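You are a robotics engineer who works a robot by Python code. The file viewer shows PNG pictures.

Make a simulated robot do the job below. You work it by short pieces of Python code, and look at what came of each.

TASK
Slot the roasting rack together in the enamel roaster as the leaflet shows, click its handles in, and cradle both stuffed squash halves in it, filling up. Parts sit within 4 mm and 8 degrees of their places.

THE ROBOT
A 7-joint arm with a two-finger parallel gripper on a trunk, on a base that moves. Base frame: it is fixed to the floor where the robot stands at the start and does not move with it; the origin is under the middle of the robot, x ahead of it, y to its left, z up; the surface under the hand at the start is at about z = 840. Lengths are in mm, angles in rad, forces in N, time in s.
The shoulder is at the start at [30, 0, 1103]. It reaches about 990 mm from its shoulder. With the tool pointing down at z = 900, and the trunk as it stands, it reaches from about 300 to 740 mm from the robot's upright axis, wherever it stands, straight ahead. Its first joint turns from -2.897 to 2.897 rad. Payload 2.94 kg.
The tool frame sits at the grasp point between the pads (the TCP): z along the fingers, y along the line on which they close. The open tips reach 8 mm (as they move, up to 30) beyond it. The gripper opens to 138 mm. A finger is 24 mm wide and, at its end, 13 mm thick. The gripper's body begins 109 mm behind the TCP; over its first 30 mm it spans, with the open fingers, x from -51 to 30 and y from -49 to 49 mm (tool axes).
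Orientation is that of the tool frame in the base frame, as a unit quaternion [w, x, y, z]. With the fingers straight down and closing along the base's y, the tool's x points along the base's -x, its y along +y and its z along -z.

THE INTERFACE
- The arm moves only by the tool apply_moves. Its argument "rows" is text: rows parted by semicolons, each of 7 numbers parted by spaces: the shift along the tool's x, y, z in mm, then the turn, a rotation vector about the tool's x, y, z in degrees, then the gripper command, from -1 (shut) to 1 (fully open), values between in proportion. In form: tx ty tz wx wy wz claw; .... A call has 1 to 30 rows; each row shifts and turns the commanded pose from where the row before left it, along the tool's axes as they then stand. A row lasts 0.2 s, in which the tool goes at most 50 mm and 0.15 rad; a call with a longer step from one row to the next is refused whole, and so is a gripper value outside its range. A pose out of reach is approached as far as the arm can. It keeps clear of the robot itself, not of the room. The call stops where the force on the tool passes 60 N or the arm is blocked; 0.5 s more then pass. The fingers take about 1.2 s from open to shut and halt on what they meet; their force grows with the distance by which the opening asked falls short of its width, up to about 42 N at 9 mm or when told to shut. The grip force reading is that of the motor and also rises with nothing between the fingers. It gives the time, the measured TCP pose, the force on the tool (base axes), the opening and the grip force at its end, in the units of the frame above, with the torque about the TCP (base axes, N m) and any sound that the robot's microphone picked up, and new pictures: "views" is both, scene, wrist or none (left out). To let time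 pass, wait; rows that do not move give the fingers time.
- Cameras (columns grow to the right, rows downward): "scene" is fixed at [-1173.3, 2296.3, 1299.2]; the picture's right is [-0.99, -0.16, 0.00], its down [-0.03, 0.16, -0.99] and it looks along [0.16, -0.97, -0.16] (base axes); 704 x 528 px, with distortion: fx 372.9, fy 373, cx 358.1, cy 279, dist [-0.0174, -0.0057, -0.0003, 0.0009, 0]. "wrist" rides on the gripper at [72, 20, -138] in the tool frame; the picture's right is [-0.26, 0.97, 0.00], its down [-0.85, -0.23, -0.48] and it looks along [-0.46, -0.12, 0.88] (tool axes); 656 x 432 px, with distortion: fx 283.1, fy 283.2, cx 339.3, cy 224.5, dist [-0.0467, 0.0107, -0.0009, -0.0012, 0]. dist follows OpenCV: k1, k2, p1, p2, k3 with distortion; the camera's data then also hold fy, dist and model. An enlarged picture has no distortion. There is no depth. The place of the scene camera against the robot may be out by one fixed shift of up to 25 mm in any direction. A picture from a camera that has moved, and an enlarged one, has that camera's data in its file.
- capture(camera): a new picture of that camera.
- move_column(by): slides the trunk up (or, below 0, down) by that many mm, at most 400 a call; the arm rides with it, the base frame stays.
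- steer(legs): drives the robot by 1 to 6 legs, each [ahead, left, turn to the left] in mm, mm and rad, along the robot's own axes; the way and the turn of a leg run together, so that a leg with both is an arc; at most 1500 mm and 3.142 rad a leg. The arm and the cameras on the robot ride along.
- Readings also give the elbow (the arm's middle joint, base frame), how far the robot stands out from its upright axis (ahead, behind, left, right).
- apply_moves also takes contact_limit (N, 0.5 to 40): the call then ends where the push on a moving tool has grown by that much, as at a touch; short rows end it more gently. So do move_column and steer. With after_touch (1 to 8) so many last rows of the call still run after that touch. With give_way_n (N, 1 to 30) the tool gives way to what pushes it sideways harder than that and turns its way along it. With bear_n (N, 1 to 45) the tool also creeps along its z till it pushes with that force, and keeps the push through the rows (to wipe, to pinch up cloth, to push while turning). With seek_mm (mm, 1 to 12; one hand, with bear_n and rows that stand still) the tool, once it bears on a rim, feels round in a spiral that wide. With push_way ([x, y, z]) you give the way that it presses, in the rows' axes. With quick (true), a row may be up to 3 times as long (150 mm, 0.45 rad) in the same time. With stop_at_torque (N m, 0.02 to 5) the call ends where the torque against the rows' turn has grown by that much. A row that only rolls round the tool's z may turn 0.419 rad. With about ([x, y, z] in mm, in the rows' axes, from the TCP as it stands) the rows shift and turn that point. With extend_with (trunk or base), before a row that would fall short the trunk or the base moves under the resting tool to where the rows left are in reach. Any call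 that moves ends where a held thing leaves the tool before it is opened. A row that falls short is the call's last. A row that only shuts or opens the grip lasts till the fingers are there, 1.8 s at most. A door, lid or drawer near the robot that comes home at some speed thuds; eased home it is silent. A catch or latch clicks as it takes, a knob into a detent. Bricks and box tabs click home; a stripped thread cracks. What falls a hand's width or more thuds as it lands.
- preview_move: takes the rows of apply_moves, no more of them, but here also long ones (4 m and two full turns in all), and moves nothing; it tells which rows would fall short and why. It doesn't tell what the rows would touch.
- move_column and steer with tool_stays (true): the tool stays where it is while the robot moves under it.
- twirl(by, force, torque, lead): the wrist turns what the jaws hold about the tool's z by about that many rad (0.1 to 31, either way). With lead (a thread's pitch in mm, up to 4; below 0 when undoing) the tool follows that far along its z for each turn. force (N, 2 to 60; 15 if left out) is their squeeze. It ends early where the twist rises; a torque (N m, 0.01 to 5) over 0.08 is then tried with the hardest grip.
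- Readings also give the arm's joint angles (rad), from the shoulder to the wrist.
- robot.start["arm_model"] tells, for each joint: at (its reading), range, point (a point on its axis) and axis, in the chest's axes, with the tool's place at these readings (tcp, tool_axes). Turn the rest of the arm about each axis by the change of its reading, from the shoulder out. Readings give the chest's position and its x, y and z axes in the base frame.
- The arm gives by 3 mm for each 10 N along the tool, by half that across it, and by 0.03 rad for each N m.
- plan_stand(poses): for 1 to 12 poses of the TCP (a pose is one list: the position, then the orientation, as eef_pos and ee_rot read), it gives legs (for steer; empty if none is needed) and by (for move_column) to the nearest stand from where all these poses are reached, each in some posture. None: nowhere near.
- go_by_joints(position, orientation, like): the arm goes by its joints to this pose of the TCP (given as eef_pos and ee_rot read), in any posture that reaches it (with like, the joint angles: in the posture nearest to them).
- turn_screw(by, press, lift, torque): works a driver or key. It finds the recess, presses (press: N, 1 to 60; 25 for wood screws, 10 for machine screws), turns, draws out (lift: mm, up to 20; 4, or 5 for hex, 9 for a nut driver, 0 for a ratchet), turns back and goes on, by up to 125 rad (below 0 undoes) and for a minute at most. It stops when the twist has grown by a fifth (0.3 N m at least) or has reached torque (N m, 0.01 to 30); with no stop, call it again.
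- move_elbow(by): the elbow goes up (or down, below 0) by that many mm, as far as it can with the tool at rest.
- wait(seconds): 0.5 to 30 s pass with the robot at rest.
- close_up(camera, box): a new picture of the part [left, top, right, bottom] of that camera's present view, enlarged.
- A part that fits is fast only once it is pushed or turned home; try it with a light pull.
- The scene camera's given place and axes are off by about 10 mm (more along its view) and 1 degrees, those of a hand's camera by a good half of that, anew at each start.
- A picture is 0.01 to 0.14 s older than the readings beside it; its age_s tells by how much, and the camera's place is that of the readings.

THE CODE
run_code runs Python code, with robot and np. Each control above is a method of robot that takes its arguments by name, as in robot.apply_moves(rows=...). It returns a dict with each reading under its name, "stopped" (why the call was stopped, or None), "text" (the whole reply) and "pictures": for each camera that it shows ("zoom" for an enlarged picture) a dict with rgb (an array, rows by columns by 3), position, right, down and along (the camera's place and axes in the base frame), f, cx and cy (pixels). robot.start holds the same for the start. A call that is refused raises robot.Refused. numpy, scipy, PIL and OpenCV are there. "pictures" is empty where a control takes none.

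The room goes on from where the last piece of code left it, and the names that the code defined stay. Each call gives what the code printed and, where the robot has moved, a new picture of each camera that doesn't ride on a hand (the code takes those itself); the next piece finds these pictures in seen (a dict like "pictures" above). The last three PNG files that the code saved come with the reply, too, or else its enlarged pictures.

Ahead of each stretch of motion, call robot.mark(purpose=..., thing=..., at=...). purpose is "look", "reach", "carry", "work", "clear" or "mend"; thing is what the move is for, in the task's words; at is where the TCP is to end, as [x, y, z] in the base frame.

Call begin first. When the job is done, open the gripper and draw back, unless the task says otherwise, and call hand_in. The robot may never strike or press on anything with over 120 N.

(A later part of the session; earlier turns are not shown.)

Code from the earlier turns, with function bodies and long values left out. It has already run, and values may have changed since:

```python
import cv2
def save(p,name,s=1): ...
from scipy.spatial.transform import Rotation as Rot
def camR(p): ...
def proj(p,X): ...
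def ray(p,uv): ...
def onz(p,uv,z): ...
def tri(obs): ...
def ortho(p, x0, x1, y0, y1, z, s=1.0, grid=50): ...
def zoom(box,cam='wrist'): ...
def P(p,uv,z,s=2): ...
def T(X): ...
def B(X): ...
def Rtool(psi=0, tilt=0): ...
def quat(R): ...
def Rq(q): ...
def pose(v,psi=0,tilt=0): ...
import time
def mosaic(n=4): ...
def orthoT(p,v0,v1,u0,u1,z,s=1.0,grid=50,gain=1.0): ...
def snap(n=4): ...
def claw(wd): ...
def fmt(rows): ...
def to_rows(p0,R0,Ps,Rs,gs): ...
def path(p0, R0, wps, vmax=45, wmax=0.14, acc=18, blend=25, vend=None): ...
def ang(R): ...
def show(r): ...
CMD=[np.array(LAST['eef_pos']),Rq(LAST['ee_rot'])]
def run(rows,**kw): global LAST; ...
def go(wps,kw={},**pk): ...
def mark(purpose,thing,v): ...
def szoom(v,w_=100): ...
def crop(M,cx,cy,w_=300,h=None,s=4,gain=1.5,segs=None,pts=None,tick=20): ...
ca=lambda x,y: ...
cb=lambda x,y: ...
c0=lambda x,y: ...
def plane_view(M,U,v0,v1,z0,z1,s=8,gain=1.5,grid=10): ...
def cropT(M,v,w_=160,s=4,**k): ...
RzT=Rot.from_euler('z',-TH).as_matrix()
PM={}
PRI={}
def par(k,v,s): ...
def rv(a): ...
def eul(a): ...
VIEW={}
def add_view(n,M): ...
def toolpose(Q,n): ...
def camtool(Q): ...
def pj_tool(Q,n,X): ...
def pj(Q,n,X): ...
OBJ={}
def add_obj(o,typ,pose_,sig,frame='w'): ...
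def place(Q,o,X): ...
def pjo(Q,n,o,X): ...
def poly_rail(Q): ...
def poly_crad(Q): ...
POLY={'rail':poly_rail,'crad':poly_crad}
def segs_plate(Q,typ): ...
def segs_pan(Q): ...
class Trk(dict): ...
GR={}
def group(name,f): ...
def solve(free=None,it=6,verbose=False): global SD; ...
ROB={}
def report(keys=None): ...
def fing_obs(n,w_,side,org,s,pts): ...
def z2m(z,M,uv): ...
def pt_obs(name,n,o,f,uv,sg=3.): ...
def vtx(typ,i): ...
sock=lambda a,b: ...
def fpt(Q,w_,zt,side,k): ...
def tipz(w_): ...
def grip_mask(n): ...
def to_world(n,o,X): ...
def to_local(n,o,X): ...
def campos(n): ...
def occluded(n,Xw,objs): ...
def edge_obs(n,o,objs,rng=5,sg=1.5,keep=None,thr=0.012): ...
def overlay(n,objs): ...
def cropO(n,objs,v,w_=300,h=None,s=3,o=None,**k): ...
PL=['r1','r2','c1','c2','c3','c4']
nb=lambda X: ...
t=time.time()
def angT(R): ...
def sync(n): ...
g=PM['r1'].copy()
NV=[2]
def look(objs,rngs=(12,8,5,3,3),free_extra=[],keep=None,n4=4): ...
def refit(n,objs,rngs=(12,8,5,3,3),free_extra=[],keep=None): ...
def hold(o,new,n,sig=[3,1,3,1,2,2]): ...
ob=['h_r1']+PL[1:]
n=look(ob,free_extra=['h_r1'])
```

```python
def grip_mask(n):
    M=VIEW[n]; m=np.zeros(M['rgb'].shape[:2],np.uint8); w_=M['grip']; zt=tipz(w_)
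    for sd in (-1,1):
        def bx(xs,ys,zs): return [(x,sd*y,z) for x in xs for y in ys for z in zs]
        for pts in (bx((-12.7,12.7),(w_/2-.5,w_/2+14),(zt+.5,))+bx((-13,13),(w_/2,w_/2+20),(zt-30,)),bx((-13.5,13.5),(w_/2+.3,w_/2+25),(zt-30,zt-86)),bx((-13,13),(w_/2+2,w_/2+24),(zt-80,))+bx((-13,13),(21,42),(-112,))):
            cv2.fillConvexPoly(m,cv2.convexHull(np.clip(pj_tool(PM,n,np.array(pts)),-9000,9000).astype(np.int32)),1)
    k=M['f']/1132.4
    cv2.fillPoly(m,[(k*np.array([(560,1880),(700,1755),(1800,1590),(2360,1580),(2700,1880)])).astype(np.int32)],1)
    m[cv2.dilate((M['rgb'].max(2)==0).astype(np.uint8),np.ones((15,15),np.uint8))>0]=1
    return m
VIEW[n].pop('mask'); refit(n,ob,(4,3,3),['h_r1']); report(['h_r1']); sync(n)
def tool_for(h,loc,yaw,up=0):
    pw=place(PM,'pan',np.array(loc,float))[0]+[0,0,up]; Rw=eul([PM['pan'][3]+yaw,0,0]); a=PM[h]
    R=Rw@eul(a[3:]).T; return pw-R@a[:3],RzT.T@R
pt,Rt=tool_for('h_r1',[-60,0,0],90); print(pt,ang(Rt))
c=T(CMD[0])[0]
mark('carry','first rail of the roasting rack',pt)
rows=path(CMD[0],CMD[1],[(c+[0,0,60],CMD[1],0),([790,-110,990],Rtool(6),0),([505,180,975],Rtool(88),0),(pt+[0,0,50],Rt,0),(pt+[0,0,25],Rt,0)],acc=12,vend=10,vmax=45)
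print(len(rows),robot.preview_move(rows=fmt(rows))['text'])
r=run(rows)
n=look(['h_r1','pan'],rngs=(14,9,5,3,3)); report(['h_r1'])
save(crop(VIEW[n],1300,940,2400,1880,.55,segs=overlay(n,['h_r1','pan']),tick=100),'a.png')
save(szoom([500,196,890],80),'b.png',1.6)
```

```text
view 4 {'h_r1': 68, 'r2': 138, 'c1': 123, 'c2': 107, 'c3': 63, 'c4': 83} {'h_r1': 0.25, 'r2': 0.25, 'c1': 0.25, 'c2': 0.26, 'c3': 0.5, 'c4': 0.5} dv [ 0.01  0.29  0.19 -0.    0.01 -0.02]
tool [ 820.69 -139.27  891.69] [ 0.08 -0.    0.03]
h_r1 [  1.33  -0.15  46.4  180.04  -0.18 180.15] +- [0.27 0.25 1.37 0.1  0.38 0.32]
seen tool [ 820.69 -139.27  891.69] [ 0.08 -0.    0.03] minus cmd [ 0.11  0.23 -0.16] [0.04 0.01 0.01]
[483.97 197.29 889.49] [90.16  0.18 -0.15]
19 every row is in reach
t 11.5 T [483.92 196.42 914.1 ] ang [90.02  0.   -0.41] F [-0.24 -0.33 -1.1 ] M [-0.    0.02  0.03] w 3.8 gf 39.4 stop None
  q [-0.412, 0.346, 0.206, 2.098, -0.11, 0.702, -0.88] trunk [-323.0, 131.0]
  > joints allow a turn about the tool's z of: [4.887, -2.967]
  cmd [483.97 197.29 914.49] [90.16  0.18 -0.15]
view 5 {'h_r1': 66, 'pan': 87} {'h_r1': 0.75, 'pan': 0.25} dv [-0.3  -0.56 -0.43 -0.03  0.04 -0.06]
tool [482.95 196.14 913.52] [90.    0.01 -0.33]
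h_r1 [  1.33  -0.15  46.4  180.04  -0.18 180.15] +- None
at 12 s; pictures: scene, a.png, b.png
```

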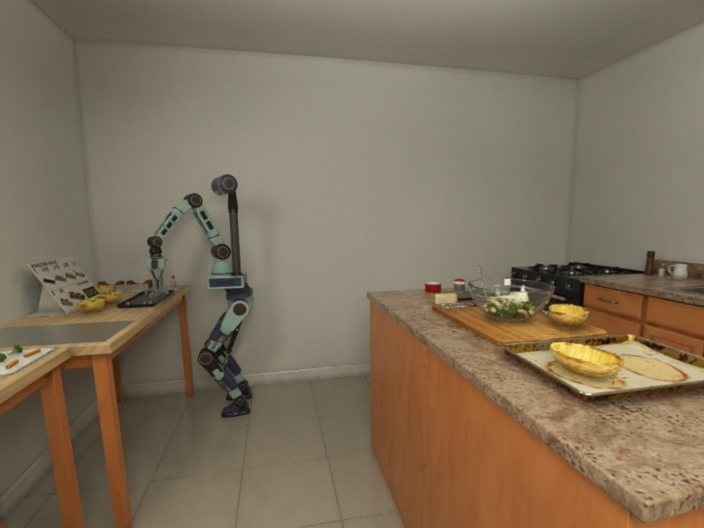

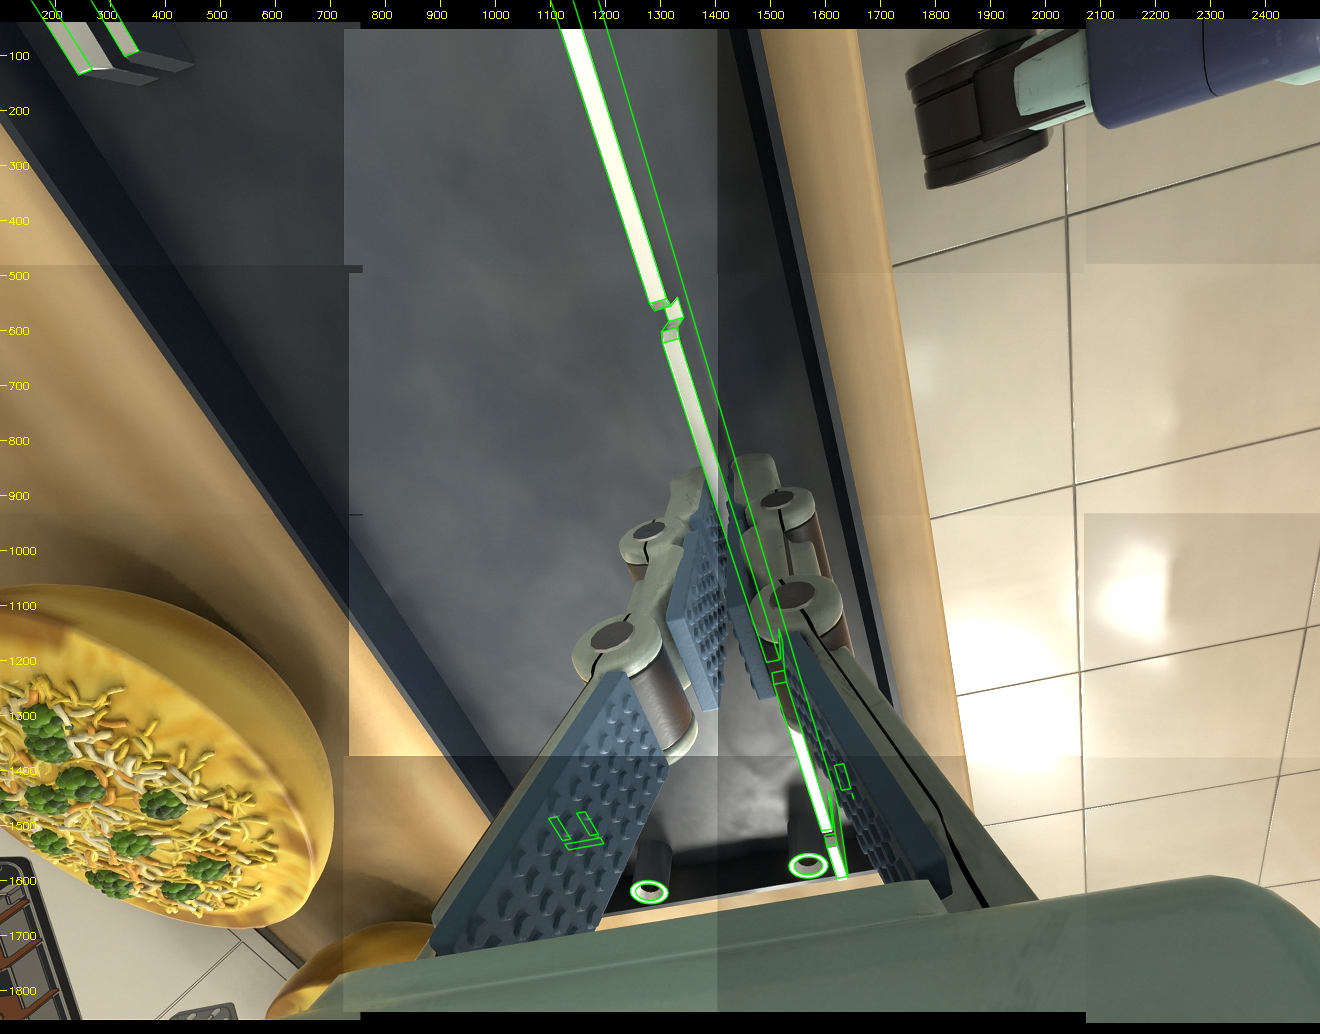

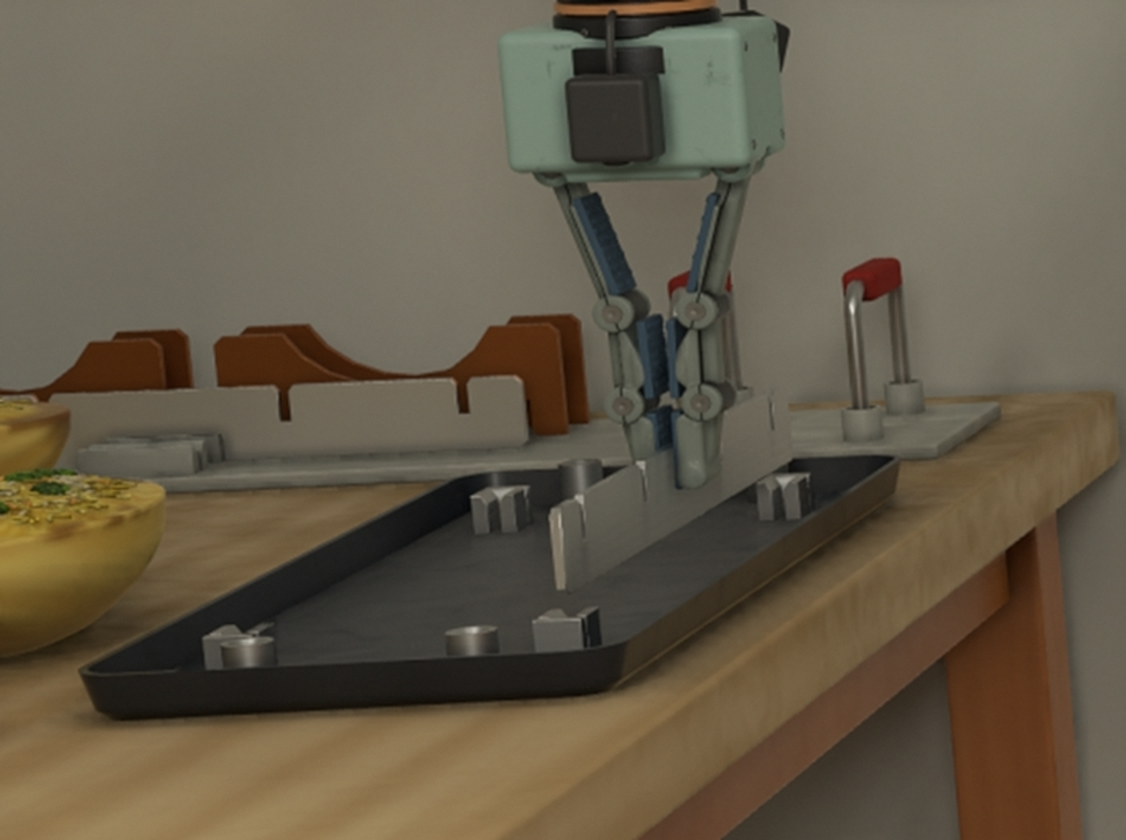

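```python
def only(h,n):
    for k in list(GR):
        if k.endswith('_'+h) and k[0]=='e' and k!=f'e{n}_{h}' and k.split('_',1)[1]==h: GR.pop(k)
only('h_r1',n); PRI['h_r1'][1][2]=0.3
refit(n,['h_r1','pan'],(5,3,3),['h_r1']); solve(); report(['he','pan','h_r1','dpan']); sync(n)
pt,Rt=tool_for('h_r1',[-60,0,0],90); print(pt,ang(Rt))
def steps(pt,Rt,ups,g=-1): return to_rows(CMD[0],CMD[1],[B(pt+[0,0,u])[0] for u in ups],[Rt]*len(ups),[g]*len(ups))
r=run(steps(pt,Rt,[21,18,15,12,9,6,3,1,-1,-2.5]),contact_limit=10)
save(szoom([500,196,890],80),'b.png',1.6)
```

```text
view 5 {'h_r1': 67, 'pan': 87} {'h_r1': 0.24, 'pan': 0.25} dv [-0.3  -0.56 -0.43 -0.03  0.04 -0.06]
tool [482.96 196.14 913.52] [90.    0.01 -0.33]
he [-1.02  4.89 -0.46  0.06  0.38 -0.05] +- [0.27 0.19 0.69 0.05 0.04 0.05]
pan [544.24 196.34 843.24   0.11  -0.    -0.  ] +- [0.42 0.34 1.14 0.05 0.02 0.02]
h_r1 [  1.34  -0.17  46.03 180.08  -0.04 179.94] +- [0.33 0.21 0.3  0.11 0.38 0.31]
dpan [ 59.98   9.04   4.87 143.87 159.98 162.76 167.02  17.    39.98 202.02   9.19   6.64  21.06] +- [0.05 0.05 0.06 0.12 0.12 0.13 0.13 0.87 0.04 0.09 0.03 0.03 0.88]
seen tool [482.97 196.3  913.64] [90.    0.02 -0.33] minus cmd [-1.   -0.99 -0.85] [-0.15 -0.16 -0.18]
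[484.12 197.53 889.27] [90.19  0.04  0.06]
t 13.8 T [484.37 198.61 888.8 ] ang [90.27 -0.03  0.25] F [-0.06 -0.41 -0.7 ] M [-0.06  0.01 -0.06] w 3.8 gf 39.7 stop None
  q [-0.419, 0.41, 0.201, 2.098, -0.127, 0.648, -0.873] trunk [-323.0, 131.0]
  > joints allow a turn about the tool's z of: [4.887, -2.967]
  cmd [484.12 197.53 886.77] [90.19  0.04  0.06]
at 14 s; pictures: scene, b.png
```

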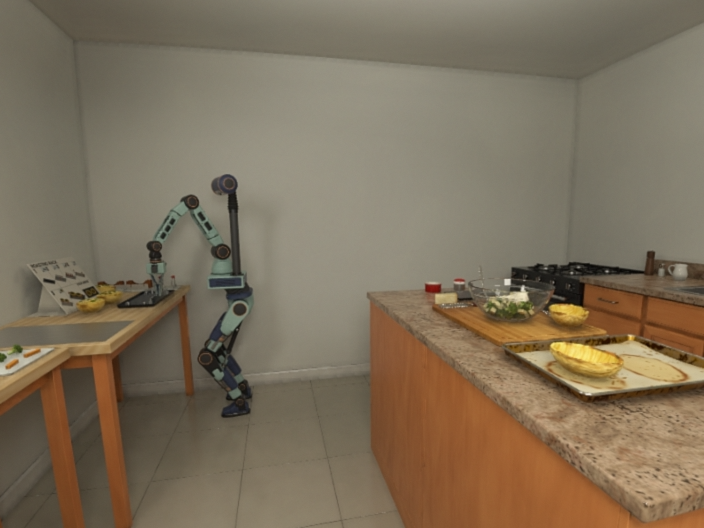

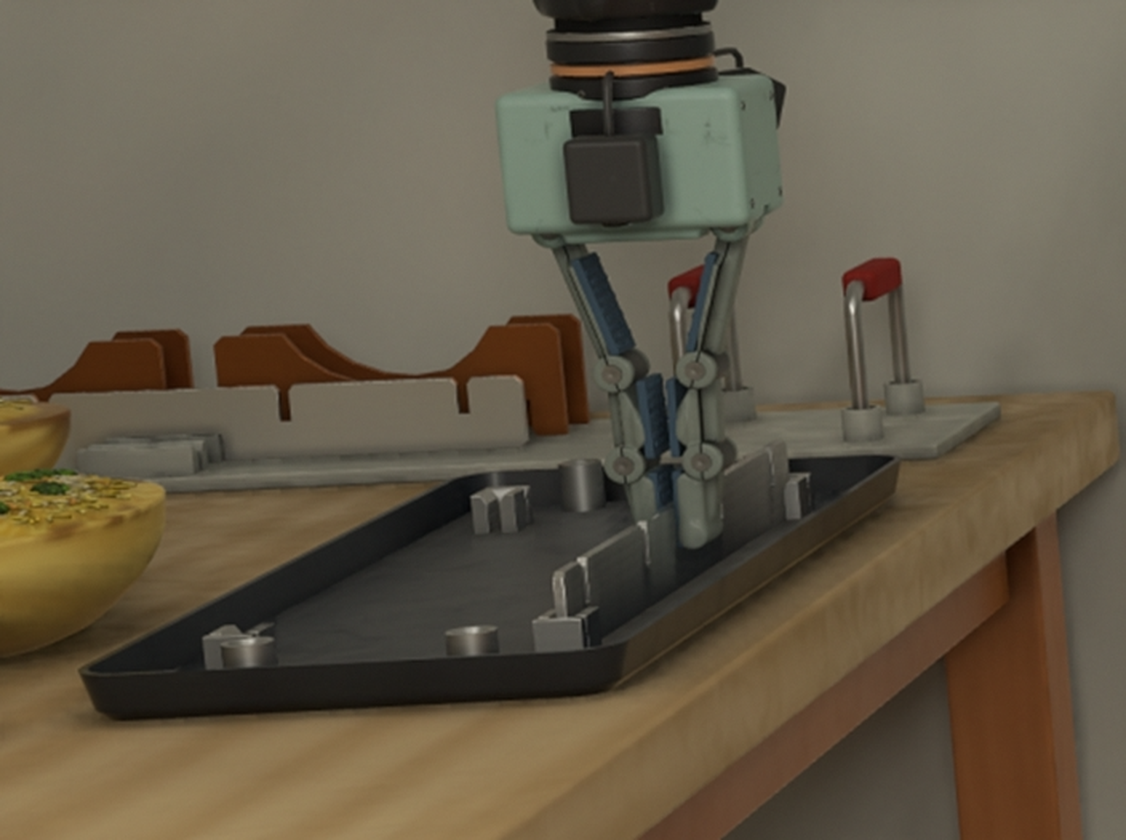

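```python
mark('work','first rail of the roasting rack',pt+[0,0,-2])
r=run([[0,0,1.2,0,0,0,-1]]*5,contact_limit=8)
n=look(['pan'],rngs=(14,9,5,3,3)); only('h_r1',n); refit(n,['h_r1','pan'],(5,3,3),['h_r1']); report(['h_r1'])
def inpan(n,o): return to_local(n,'pan',to_world(n,o,np.array([[-160,0,0],[0,0,0],[160,0,0],[0,0,36]] if OBJ[o][0]=='rail' else [[-60,0,0],[0,0,0],[60,0,0],[0,0,57]],float)))
print(inpan(n,'h_r1'))
```

```text
t 15.1 T [484.15 198.6  888.8 ] ang [90.27  0.03  0.16] F [-0.52 -0.76  0.4 ] M [-0.09  0.   -0.05] w 3.8 gf 39.9 stop stopped in row 4: the force on the tool changed by as much as was asked; the commanded pose now lies on the row's line, as far along as the tool got
  q [-0.419, 0.41, 0.201, 2.1, -0.127, 0.648, -0.873] trunk [-323.0, 131.0]
  > joints allow a turn about the tool's z of: [4.887, -2.967]
  > stopped in row 4: the force on the tool changed by as much as was asked; the commanded pose now lies on the row's line, as far along as the tool got
  cmd [484.11 197.54 880.77] [90.19  0.04  0.06]
view 6 {'pan': 0} {} dv [0. 0. 0. 0. 0. 0.]
tool [483.92 198.55 888.69] [90.33  0.02  0.14]
view 6 {'h_r1': 67, 'pan': 0} {'h_r1': 0.23} dv [0. 0. 0. 0. 0. 0.]
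tool [483.92 198.55 888.69] [90.33  0.02  0.14]
h_r1 [  1.43  -0.2   46.04 180.17  -0.18 179.88] +- [0.25 0.18 0.29 0.09 0.37 0.3 ]
[[ -60.08 -159.09   -0.15]
 [ -60.22    0.91   -0.59]
 [ -60.36  160.91   -1.03]
 [ -60.2     1.01   35.41]]
at 15 s; pictures: scene, 157_zoom.png, 158_zoom.png, 159_zoom.png
```

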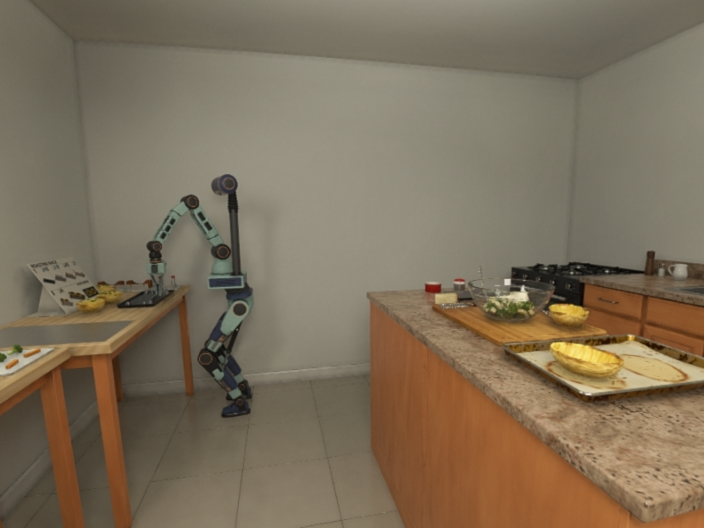

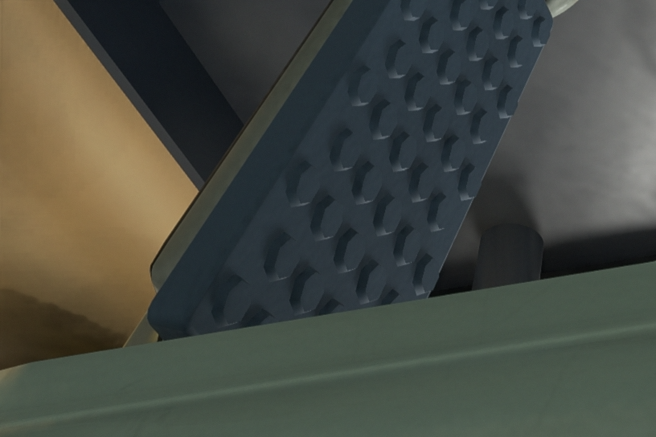

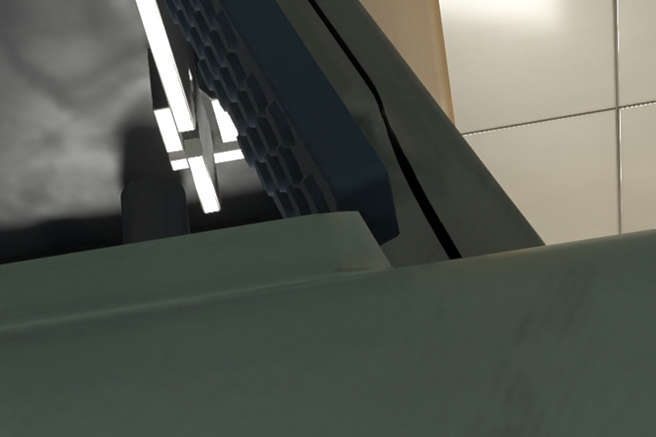

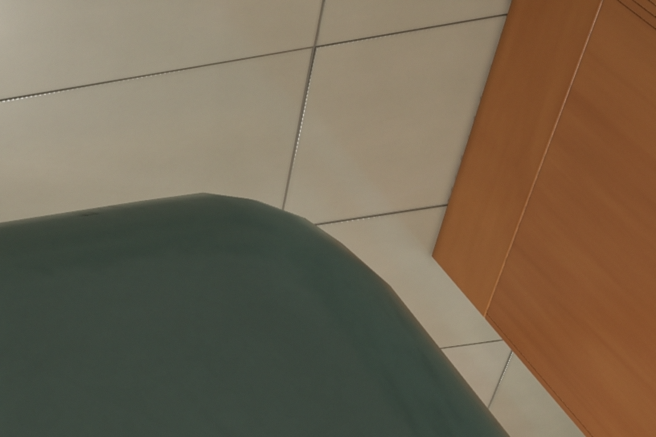

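```python
CMD[0]=B([484.1,197.9,888.8])[0]; CMD[1]=Rt
c=T(CMD[0])[0]; g=PM['r2'].copy()
mark('clear','first rail of the roasting rack',c+[0,0,50])
r=run([[0,0,0,0,0,0,claw(14)]])
mark('reach','second rail of the roasting rack',[g[0],g[1],891.5])
rows=path(CMD[0],CMD[1],[(c+[0,0,55],CMD[1],14),([520,160,965],Rtool(84),14),([790,-145,965],Rtool(3),14),([g[0]-1,g[1]+.5,945],Rtool(g[3]),14),([g[0]-1,g[1]+.5,920],Rtool(g[3]),14)],acc=14,vend=10,blend=20)
print(len(rows),robot.preview_move(rows=fmt(rows))['text'])
r=run(rows)
n=look(PL[1:]); sync(n)
save(crop(VIEW[n],1300,900,1800,1700,.6,segs=overlay(n,PL[1:]),tick=100),'a.png')
save(szoom([600,100,890],100),'b.png',1.6)
```

```text
t 15.6 T [484.24 198.56 888.8 ] ang [90.27  0.03  0.16] F [ 0.35  0.61 -0.3 ] M [ 0.01 -0.04 -0.02] w 13.9 gf 0.1 stop None
  q [-0.419, 0.41, 0.201, 2.1, -0.127, 0.648, -0.871] trunk [-323.0, 131.0]
  > mean force: [-0.05, 0.07, 0.28]
  > joints allow a turn about the tool's z of: [4.887, -2.967]
  cmd [484.1 197.9 888.8] [90.19  0.04  0.06]
18 every row is in reach
t 19.7 T [ 820.28 -169.64  918.2 ] ang [ 0.26 -0.02  0.47] F [-0.41 -0.48 -0.7 ] M [-0.02 -0.02  0.02] w 13.9 gf 0.1 stop None
  q [0.148, 1.127, -0.182, 0.654, 0.175, 1.372, -0.269] trunk [-323.0, 131.0]
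  > joints allow a turn about the tool's z of: [3.491, -2.967]
  cmd [ 818.46 -171.67  920.  ] [ 0.09 -0.    0.  ]
view 7 {'r2': 80, 'c1': 120, 'c2': 126, 'c3': 85, 'c4': 76} {'r2': 0.5, 'c1': 0.25, 'c2': 0.25, 'c3': 0.25, 'c4': 0.5} dv [ 0.46 -0.38 -0.21 -0.09 -0.03  0.03]
tool [ 820.   -169.97  917.72] [ 0.37 -0.04  0.3 ]
seen tool [ 820.   -169.97  917.72] [ 0.37 -0.04  0.3 ] minus cmd [ 1.54  1.7  -2.28] [ 0.27 -0.04  0.3 ]
at 20 s; pictures: scene, a.png, b.png
```

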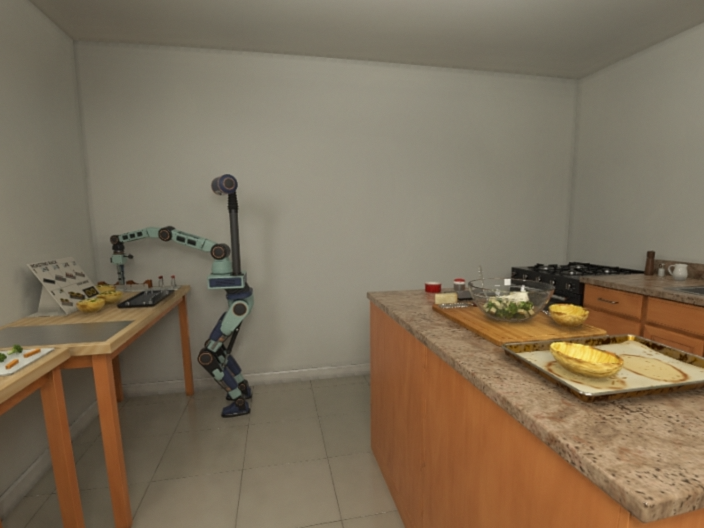

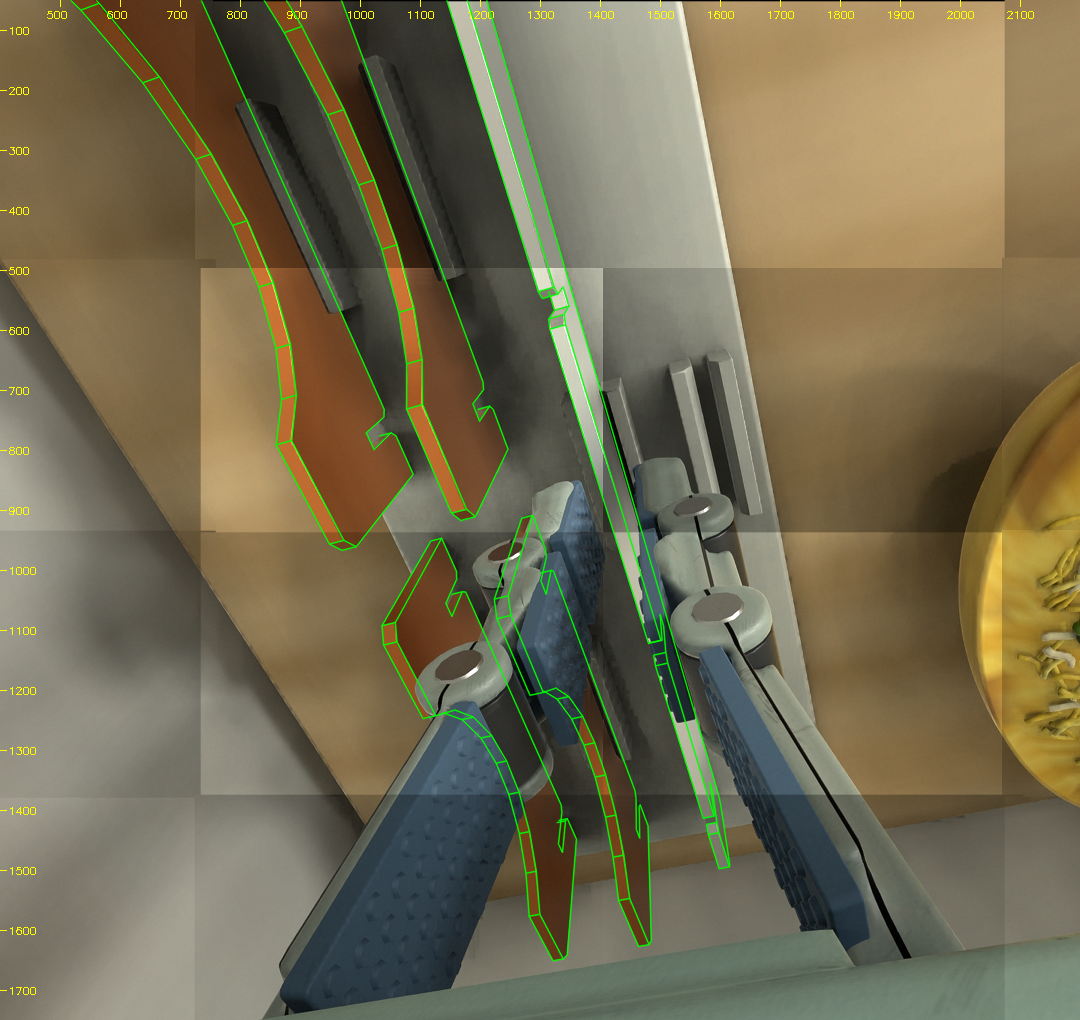

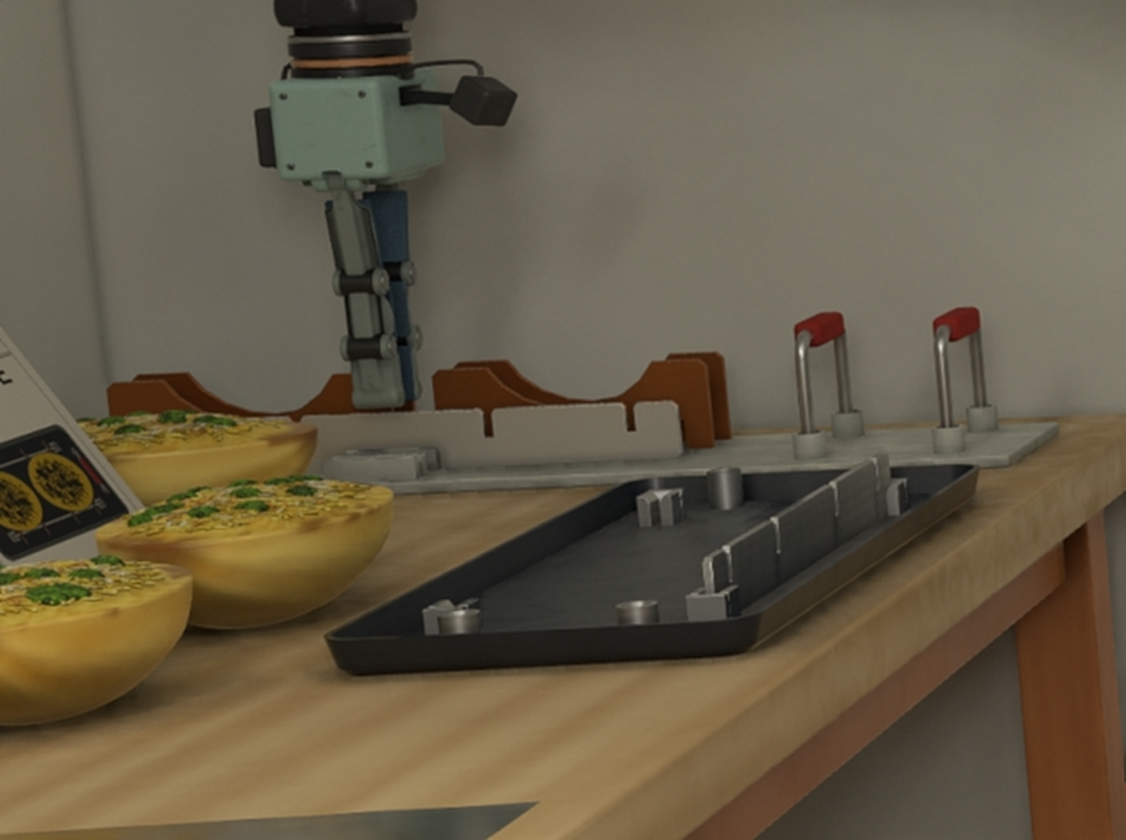

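```python
r=run(steps(np.array([g[0],g[1]+0.4,891.5]),Rtool(g[3]),[20,11,4,0],claw(14))+[[0,0,0,0,0,0,-1]])
def hold_cmd(o,new,sig=[1.5,1,1.5,1,2,2]):
    p,R=T(CMD[0])[0],RzT@CMD[1]; a=PM[o]; Rl=R.T@eul(a[3:]); e=Rot.from_matrix(Rl).as_euler('ZYX',degrees=True); l=R.T@(a[:3]-p); l[1]=-0.15
    add_obj(new,OBJ[o][0],list(l)+list(e),sig,'t')
n=look(PL[2:]); sync(n); hold_cmd('r2','h_r2',[1,1,.3,1,1,2]); ob=['h_r2']+PL[2:]
refit(n,ob,(8,5,3,3),['h_r2']); report(['h_r2'])
save(crop(VIEW[n],1300,900,1800,1700,.6,segs=overlay(n,ob),tick=100),'a.png')
```

```text
t 21.6 T [ 819.98 -170.92  892.4 ] ang [-0.1  -0.16 -0.2 ] F [-0.22 -0.02 -0.5 ] M [ 0.01  0.01 -0.01] w 4.4 gf 39.6 stop None
  q [0.147, 1.15, -0.183, 0.681, 0.171, 1.323, -0.264] trunk [-323.0, 131.0]
  > joints allow a turn about the tool's z of: [3.491, -2.967]
  cmd [ 819.46 -171.77  891.5 ] [ 0.09 -0.    0.  ]
view 8 {'c1': 117, 'c2': 123, 'c3': 57, 'c4': 64} {'c1': 0.26, 'c2': 0.25, 'c3': 0.25, 'c4': 0.49} dv [ 0.43 -0.33 -0.58 -0.01 -0.04  0.07]
tool [ 820.02 -172.27  892.13] [-0.04 -0.17 -0.17]
seen tool [ 820.02 -172.27  892.13] [-0.04 -0.17 -0.17] minus cmd [ 0.56 -0.5   0.63] [-0.14 -0.17 -0.17]
view 8 {'h_r2': 68, 'c1': 117, 'c2': 123, 'c3': 57, 'c4': 64} {'h_r2': 0.25, 'c1': 0.26, 'c2': 0.25, 'c3': 0.24, 'c4': 0.49} dv [ 0.43 -0.33 -0.58 -0.01 -0.04  0.07]
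tool [ 820.02 -172.27  892.13] [-0.04 -0.17 -0.17]
h_r2 [  0.51   0.    46.3  180.03   0.03 180.23] +- [0.23 0.18 0.29 0.09 0.36 0.31]
at 22 s; pictures: scene, a.png
```

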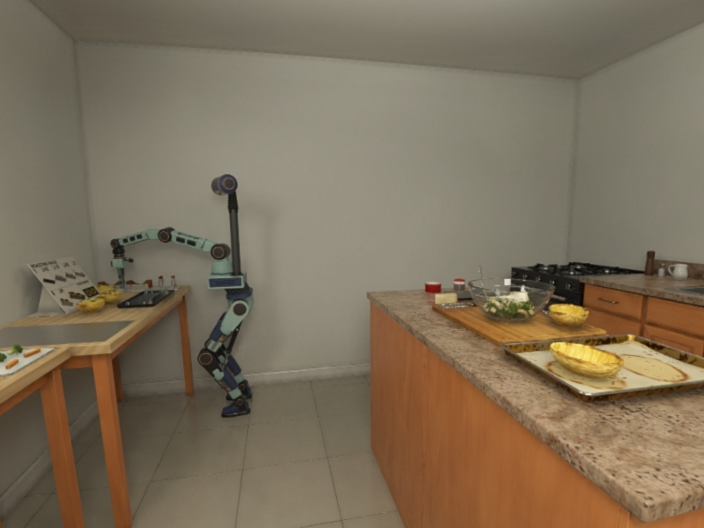

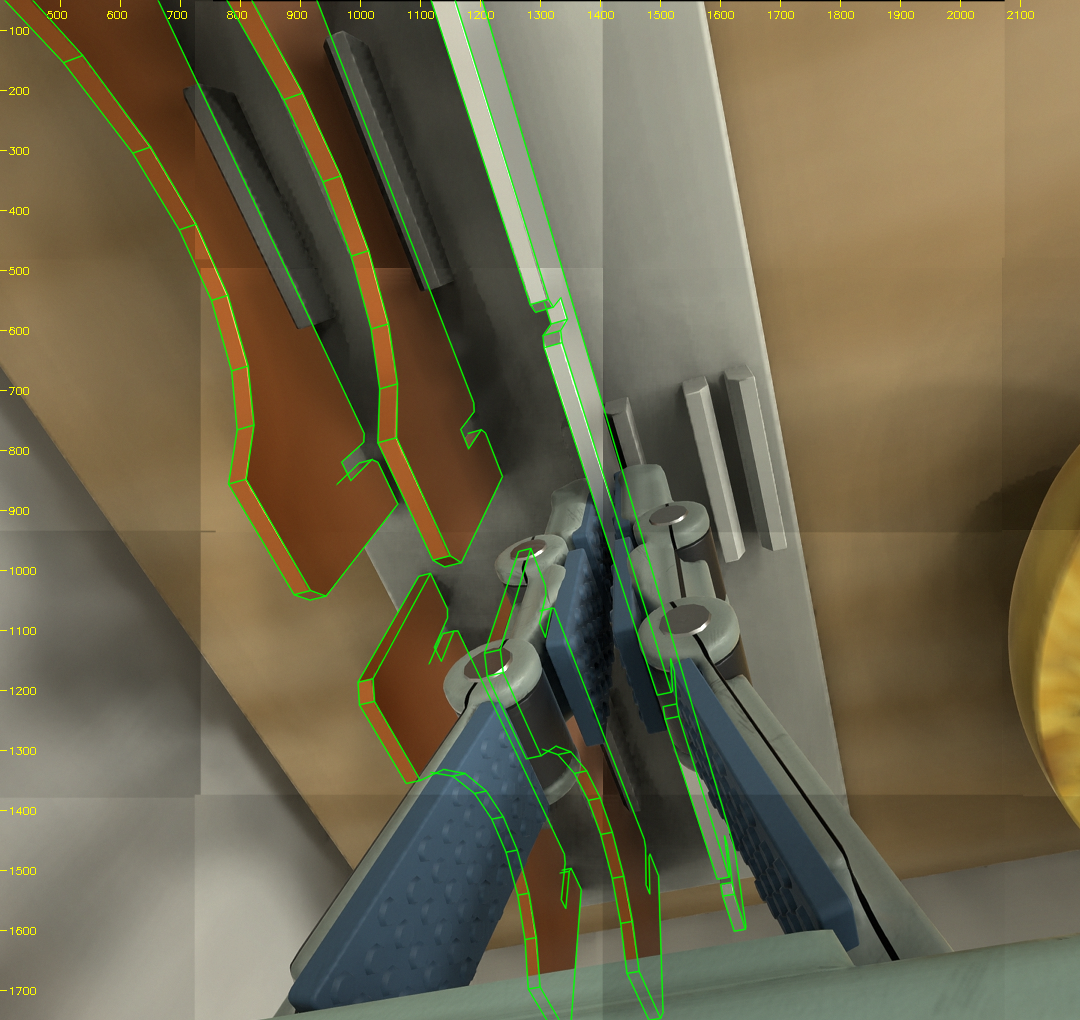

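```python
pt,Rt=tool_for('h_r2',[60,0,0],90); print(pt,ang(Rt))
c=T(CMD[0])[0]
mark('carry','second rail of the roasting rack',pt)
rows=path(CMD[0],CMD[1],[(c+[0,0,60],CMD[1],0),([790,-142,990],Rtool(5),0),([618,175,985],Rtool(87),0),(pt+[0,0,55],Rt,0),(pt+[0,0,26],Rt,0)],acc=12,vend=10,vmax=45)
print(len(rows),robot.preview_move(rows=fmt(rows))['text'])
r=run(rows)
def placed(o,typ,loc,yaw,sig=[.5,.5,.3,.1,.05,1.5]): add_obj(o,typ,list(place(PM,'pan',np.array(loc,float))[0])+[PM['pan'][3]+yaw,0,0],sig)
placed('R1','rail',[-60,0.3,0],90)
ob=['h_r2','pan','R1']
n=look(ob,rngs=(14,9,5,3,3)); only('h_r2',n); refit(n,ob,(5,3,3),['h_r2','R1']); report(['h_r2','R1']); print(inpan(n,'h_r2')); print(inpan(n,'R1'))
save(crop(VIEW[n],1500,940,2400,1880,.55,segs=overlay(n,ob),tick=100),'a.png')
```

```text
[604.05 196.99 889.54] [90.14 -0.03 -0.23]
19 every row is in reach
t 25.9 T [603.6  194.99 914.2 ] ang [89.92 -0.13 -0.22] F [-0.02 -0.32 -1.1 ] M [ 0.    0.05 -0.02] w 4.4 gf 40.0 stop None
  q [-0.328, 0.569, 0.173, 1.716, -0.126, 0.864, -1.012] trunk [-323.0, 131.0]
  > joints allow a turn about the tool's z of: [4.887, -2.618]
  cmd [604.05 196.99 915.54] [90.14 -0.03 -0.23]
view 9 {'h_r2': 67, 'pan': 104, 'R1': 195} {'h_r2': 0.5, 'pan': 0.26, 'R1': 0.5} dv [-0.39  0.02  1.78 -0.23  0.07 -0.04]
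tool [603.66 195.05 916.5 ] [89.94 -0.32 -0.21]
view 9 {'h_r2': 67, 'pan': 104, 'R1': 192} {'h_r2': 0.23, 'pan': 0.25, 'R1': 0.28} dv [-0.32 -0.36  1.22 -0.03  0.05 -0.02]
tool [603.73 194.68 915.93] [89.95 -0.13 -0.22]
h_r2 [  0.48  -0.18  46.3  180.1    0.09 179.9 ] +- [0.23 0.18 0.29 0.09 0.35 0.3 ]
R1 [484.2  196.24 842.72  90.22   0.02   0.3 ] +- [0.22 0.27 0.21 0.06 0.04 0.24]
[[  59.14 -162.36   26.5 ]
 [  59.85   -2.36   26.39]
 [  60.56  157.64   26.28]
 [  59.65   -2.34   62.39]]
[[ -59.73 -159.99   -0.47]
 [ -60.04    0.01   -0.52]
 [ -60.35  160.01   -0.56]
 [ -59.85    0.02   35.48]]
at 26 s; pictures: scene, a.png
```

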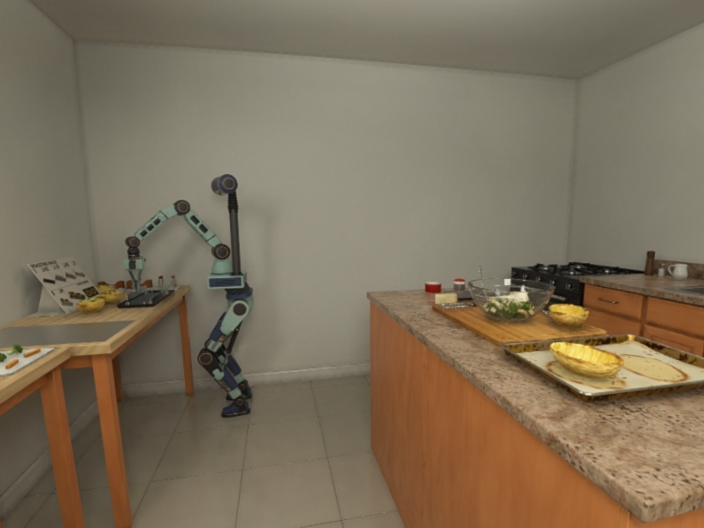

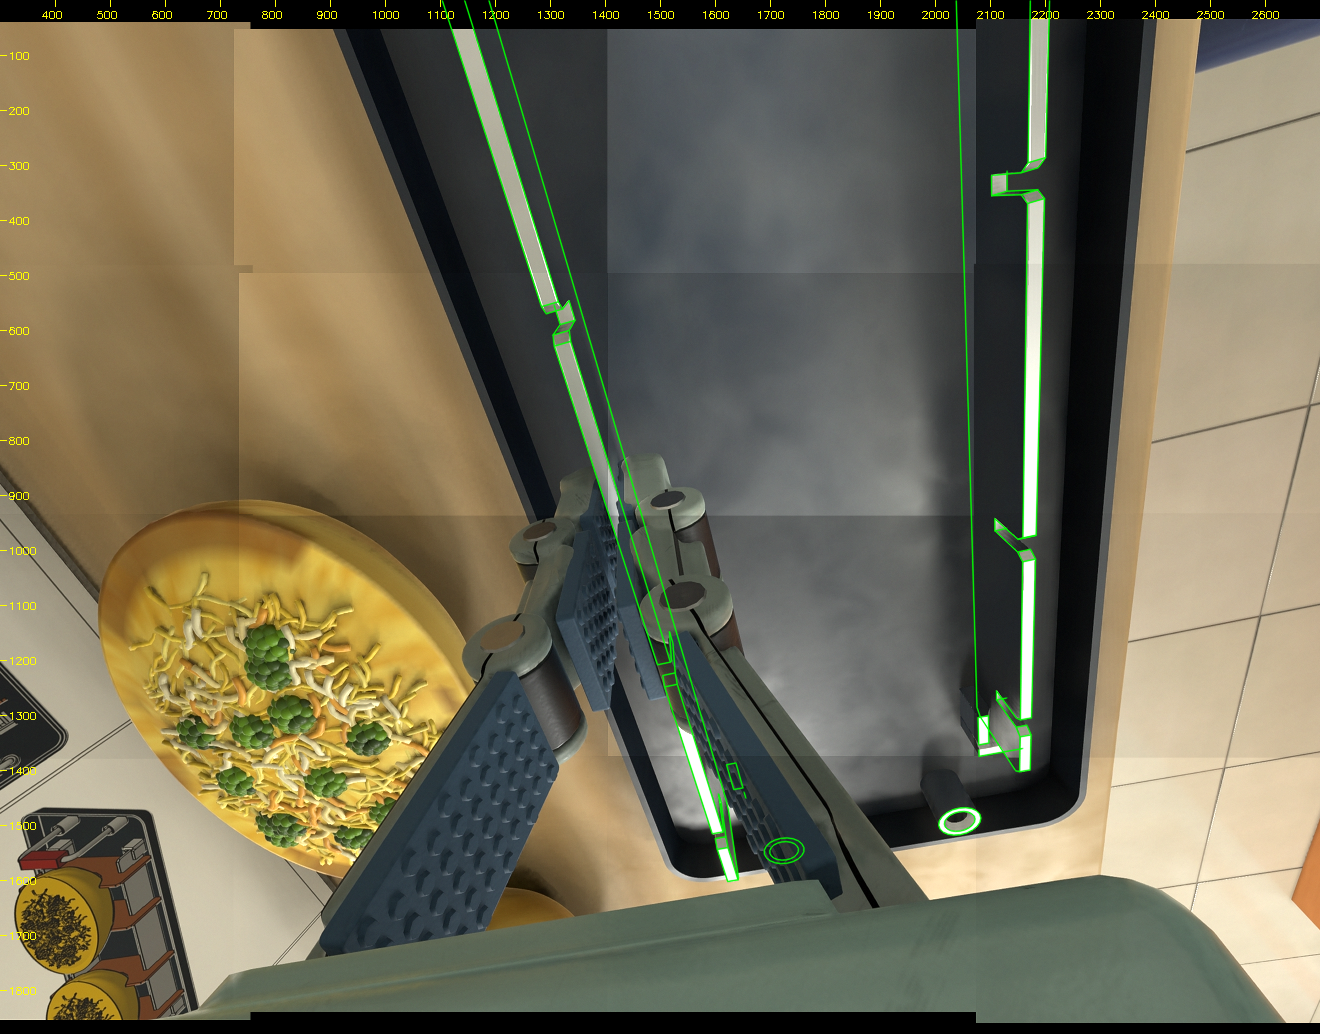

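```python
PRI['R1'][1][2]=3; group('R1z',lambda Q:np.array([Q['R1'][2]-Q['pan'][2]])/0.1)
solve(); report(['pan','dpan','R1','he']); sync(n)
pt,Rt=tool_for('h_r2',[60,-0.4,0],89.95); print(pt,ang(Rt))
r=run(steps(pt,Rt,[22,18,15,12,9,6,3,1,-.5,-2,-3.5,-5,-6.5]),contact_limit=8)
ob=['h_r2','pan','R1']
n=look(ob,rngs=(14,9,5,3,3)); only('h_r2',n); refit(n,ob,(5,3,3),['h_r2']); report(['h_r2']); print(inpan(n,'h_r2'))
save(szoom([545,196,880],80),'b.png',1.6)
```

```text
pan [544.4  196.41 842.31   0.08  -0.    -0.  ] +- [0.3  0.28 0.75 0.04 0.02 0.02]
dpan [ 59.99   9.03   4.87 143.88 159.97 162.79 167.02  17.83  39.99 202.03   9.2    6.64  21.89] +- [0.05 0.05 0.06 0.12 0.12 0.13 0.12 0.38 0.04 0.09 0.03 0.03 0.37]
R1 [484.24 196.66 842.3   90.2   -0.01   0.3 ] +- [0.34 0.36 0.75 0.07 0.05 0.26]
he [-0.98  4.93 -0.51  0.07  0.36 -0.04] +- [0.24 0.17 0.63 0.05 0.04 0.04]
seen tool [603.76 194.99 915.45] [89.94 -0.11 -0.25] minus cmd [-0.29 -2.   -0.08] [-0.2  -0.08 -0.02]
[604.29 196.63 888.61] [90.15 -0.07  0.12]
t 28.8 T [604.09 197.27 888.4 ] ang [90.33 -0.22 -0.29] F [-0.58 -0.63  0.  ] M [-0.08  0.03 -0.07] w 4.4 gf 39.3 stop stopped in row 12: the force on the tool changed by as much as was asked; the commanded pose now lies on the row's line, as far along as the tool got
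  q [-0.337, 0.618, 0.169, 1.723, -0.141, 0.81, -1.004] trunk [-324.0, 130.0]
  > joints allow a turn about the tool's z of: [4.887, -2.618]
  > stopped in row 12: the force on the tool changed by as much as was asked; the commanded pose now lies on the row's line, as far along as the tool got
  cmd [604.29 196.63 882.11] [90.15 -0.07  0.12]
view 10 {'h_r2': 67, 'pan': 54, 'R1': 185} {'h_r2': 0.5, 'pan': 0.24, 'R1': 0.26} dv [ 0.04  0.61  0.52 -0.02  0.01 -0.02]
tool [604.36 197.5  888.61] [90.27 -0.2  -0.21]
view 10 {'h_r2': 67, 'pan': 54, 'R1': 185} {'h_r2': 0.25, 'pan': 0.22, 'R1': 0.27} dv [ 0.04  0.61  0.52 -0.02  0.01 -0.02]
tool [604.36 197.51 888.61] [90.28 -0.2  -0.21]
h_r2 [  0.48  -0.21  46.3  180.17   0.05 179.88] +- [0.22 0.18 0.29 0.09 0.34 0.3 ]
[[  60.4  -159.63    0.4 ]
 [  60.34    0.37   -0.01]
 [  60.28  160.37   -0.41]
 [  60.14    0.46   35.99]]
at 29 s; pictures: scene, b.png
```

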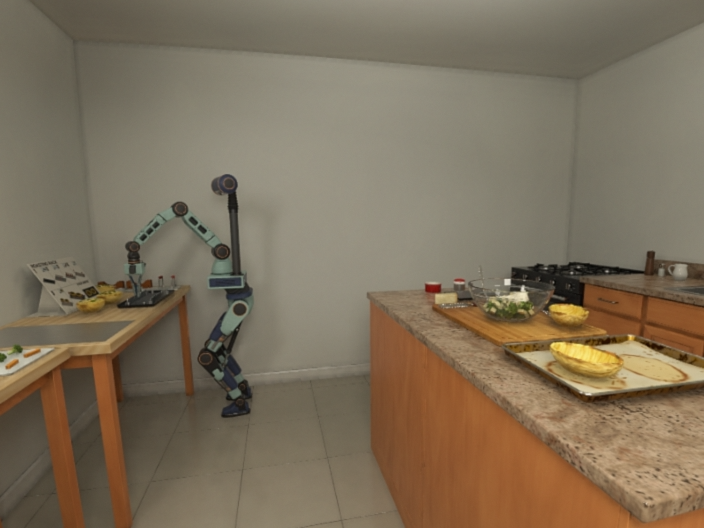

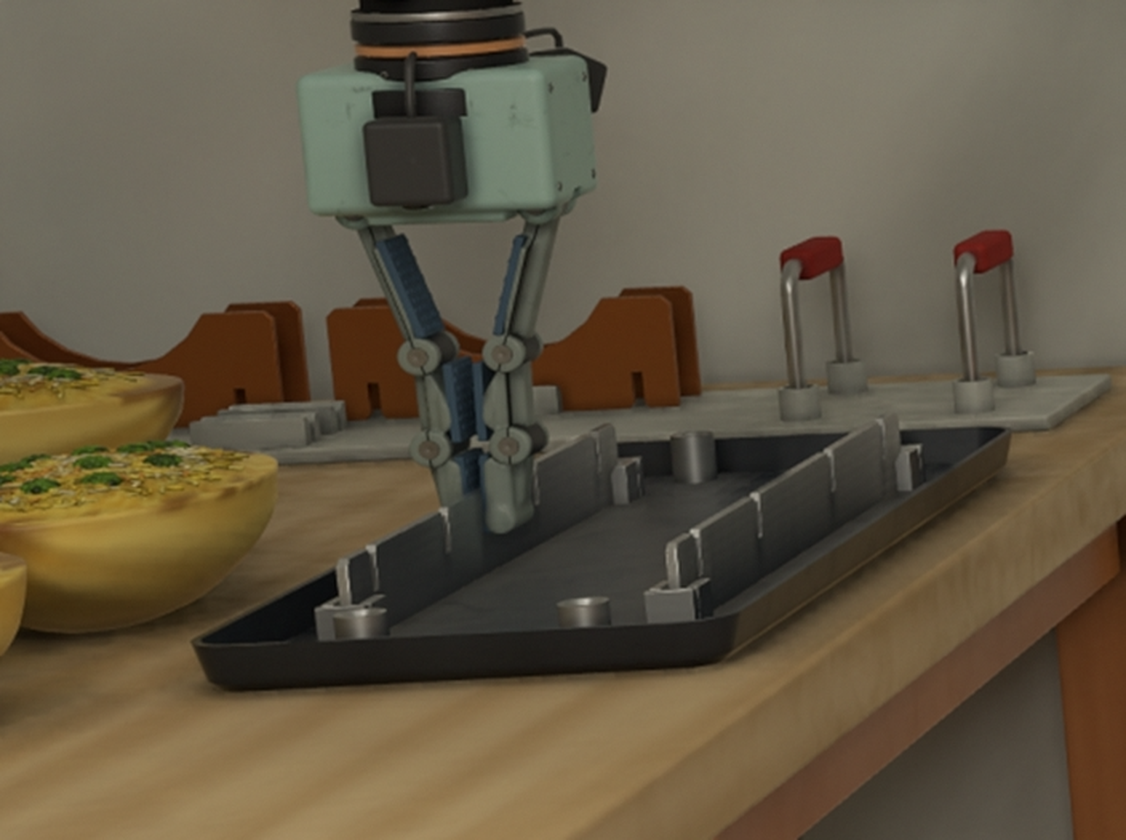

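```python
def rayT(n,uv):
    M=VIEW[n]; p,R=toolpose(PM,n); d=R@camtool(PM)[1]@np.array([(uv[0]-M['cx'])/M['f'],(uv[1]-M['cy'])/M['f'],1]); return campos(n),d/np.linalg.norm(d)
def atz(n,uv,z,ax=2): o,d=rayT(n,uv); return o+d*(z-o[ax])/d[ax]
def triT(obs):
    A=np.zeros((3,3));b=np.zeros(3)
    for n_,uv in obs:
        o,v=rayT(n_,uv);M_=np.eye(3)-np.outer(v,v);A+=M_;b+=M_@o
    X=np.linalg.solve(A,b); return X,[np.round(pj(PM,n_,X)[0]-uv,1) for n_,uv in obs]
bt=atz('2',ca(810,593),PM['c1'][2]); print('holder',bt,atz('2',ca(780,598),bt[1],1),PM['c1'])
sync(n); placed('R2','rail',[60.1,0.3,0],90); PRI['R2'][1][2]=3; group('R2z',lambda Q:np.array([Q['R2'][2]-Q['pan'][2]])/0.1)
c=T(CMD[0])[0]; g=PM['c1'].copy()
mark('clear','second rail of the roasting rack',c+[0,0,50])
r=run([[0,0,0,0,0,0,claw(16)]])
mark('reach','first cradle plate of the roasting rack',[g[0],g[1],889])
rows=path(CMD[0],CMD[1],[(c+[0,0,55],CMD[1],16),([620,160,965],Rtool(84),16),([722,-180,968],Rtool(3),16),([g[0],g[1],945],Rtool(g[3]),16),([g[0],g[1],916],Rtool(g[3]),16)],acc=14,vend=10,blend=20)
print(len(rows),robot.preview_move(rows=fmt(rows))['text'])
r=run(rows)
n=look(PL[2:]); sync(n)
save(crop(VIEW[n],1300,900,1800,1700,.6,segs=overlay(n,PL[2:]),tick=100),'a.png')
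```

```text
holder [ 704.83 -197.68  846.08] [ 703.76 -197.68  857.05] [ 729.33 -206.36  846.08    0.07    0.01   -0.41]
seen tool [604.36 197.51 888.61] [90.28 -0.2  -0.21] minus cmd [0.07 0.88 6.5 ] [ 0.13 -0.13 -0.33]
t 29.3 T [603.94 199.05 888.3 ] ang [90.33 -0.13 -0.22] F [-0.54  0.54 -0.7 ] M [ 0.01 -0.01  0.01] w 16.0 gf 0.0 stop None
  q [-0.339, 0.62, 0.169, 1.721, -0.141, 0.812, -1.002] trunk [-324.0, 130.0]
  > mean force: [0.21, -0.66, 0.09]
  > joints allow a turn about the tool's z of: [4.887, -2.618]
  cmd [604.36 197.51 888.61] [90.28 -0.2  -0.21]
18 every row is in reach
t 33.3 T [ 729.13 -206.79  913.  ] ang [ 0.37 -0.16  0.38] F [ 0.04  0.09 -0.9 ] M [-0.02  0.01  0.  ] w 16.0 gf 0.1 stop None
  q [0.182, 0.829, -0.194, 1.251, 0.168, 1.08, -0.4] trunk [-324.0, 130.0]
  > joints allow a turn about the tool's z of: [3.84, -3.142]
  cmd [ 729.33 -206.36  916.  ] [ 0.07 -0.    0.  ]
view 11 {'c1': 107, 'c2': 106, 'c3': 21, 'c4': 107} {'c1': 0.46, 'c2': 0.28, 'c3': 0.27, 'c4': 0.48} dv [ 0.5   1.19 -0.14 -0.15  0.07 -0.09]
tool [ 729.13 -205.55  912.93] [ 0.3  -0.18  0.19]
seen tool [ 729.13 -205.55  912.93] [ 0.3  -0.18  0.19] minus cmd [-0.2   0.82 -3.07] [ 0.23 -0.18  0.19]
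at 33 s; pictures: scene, a.png
```

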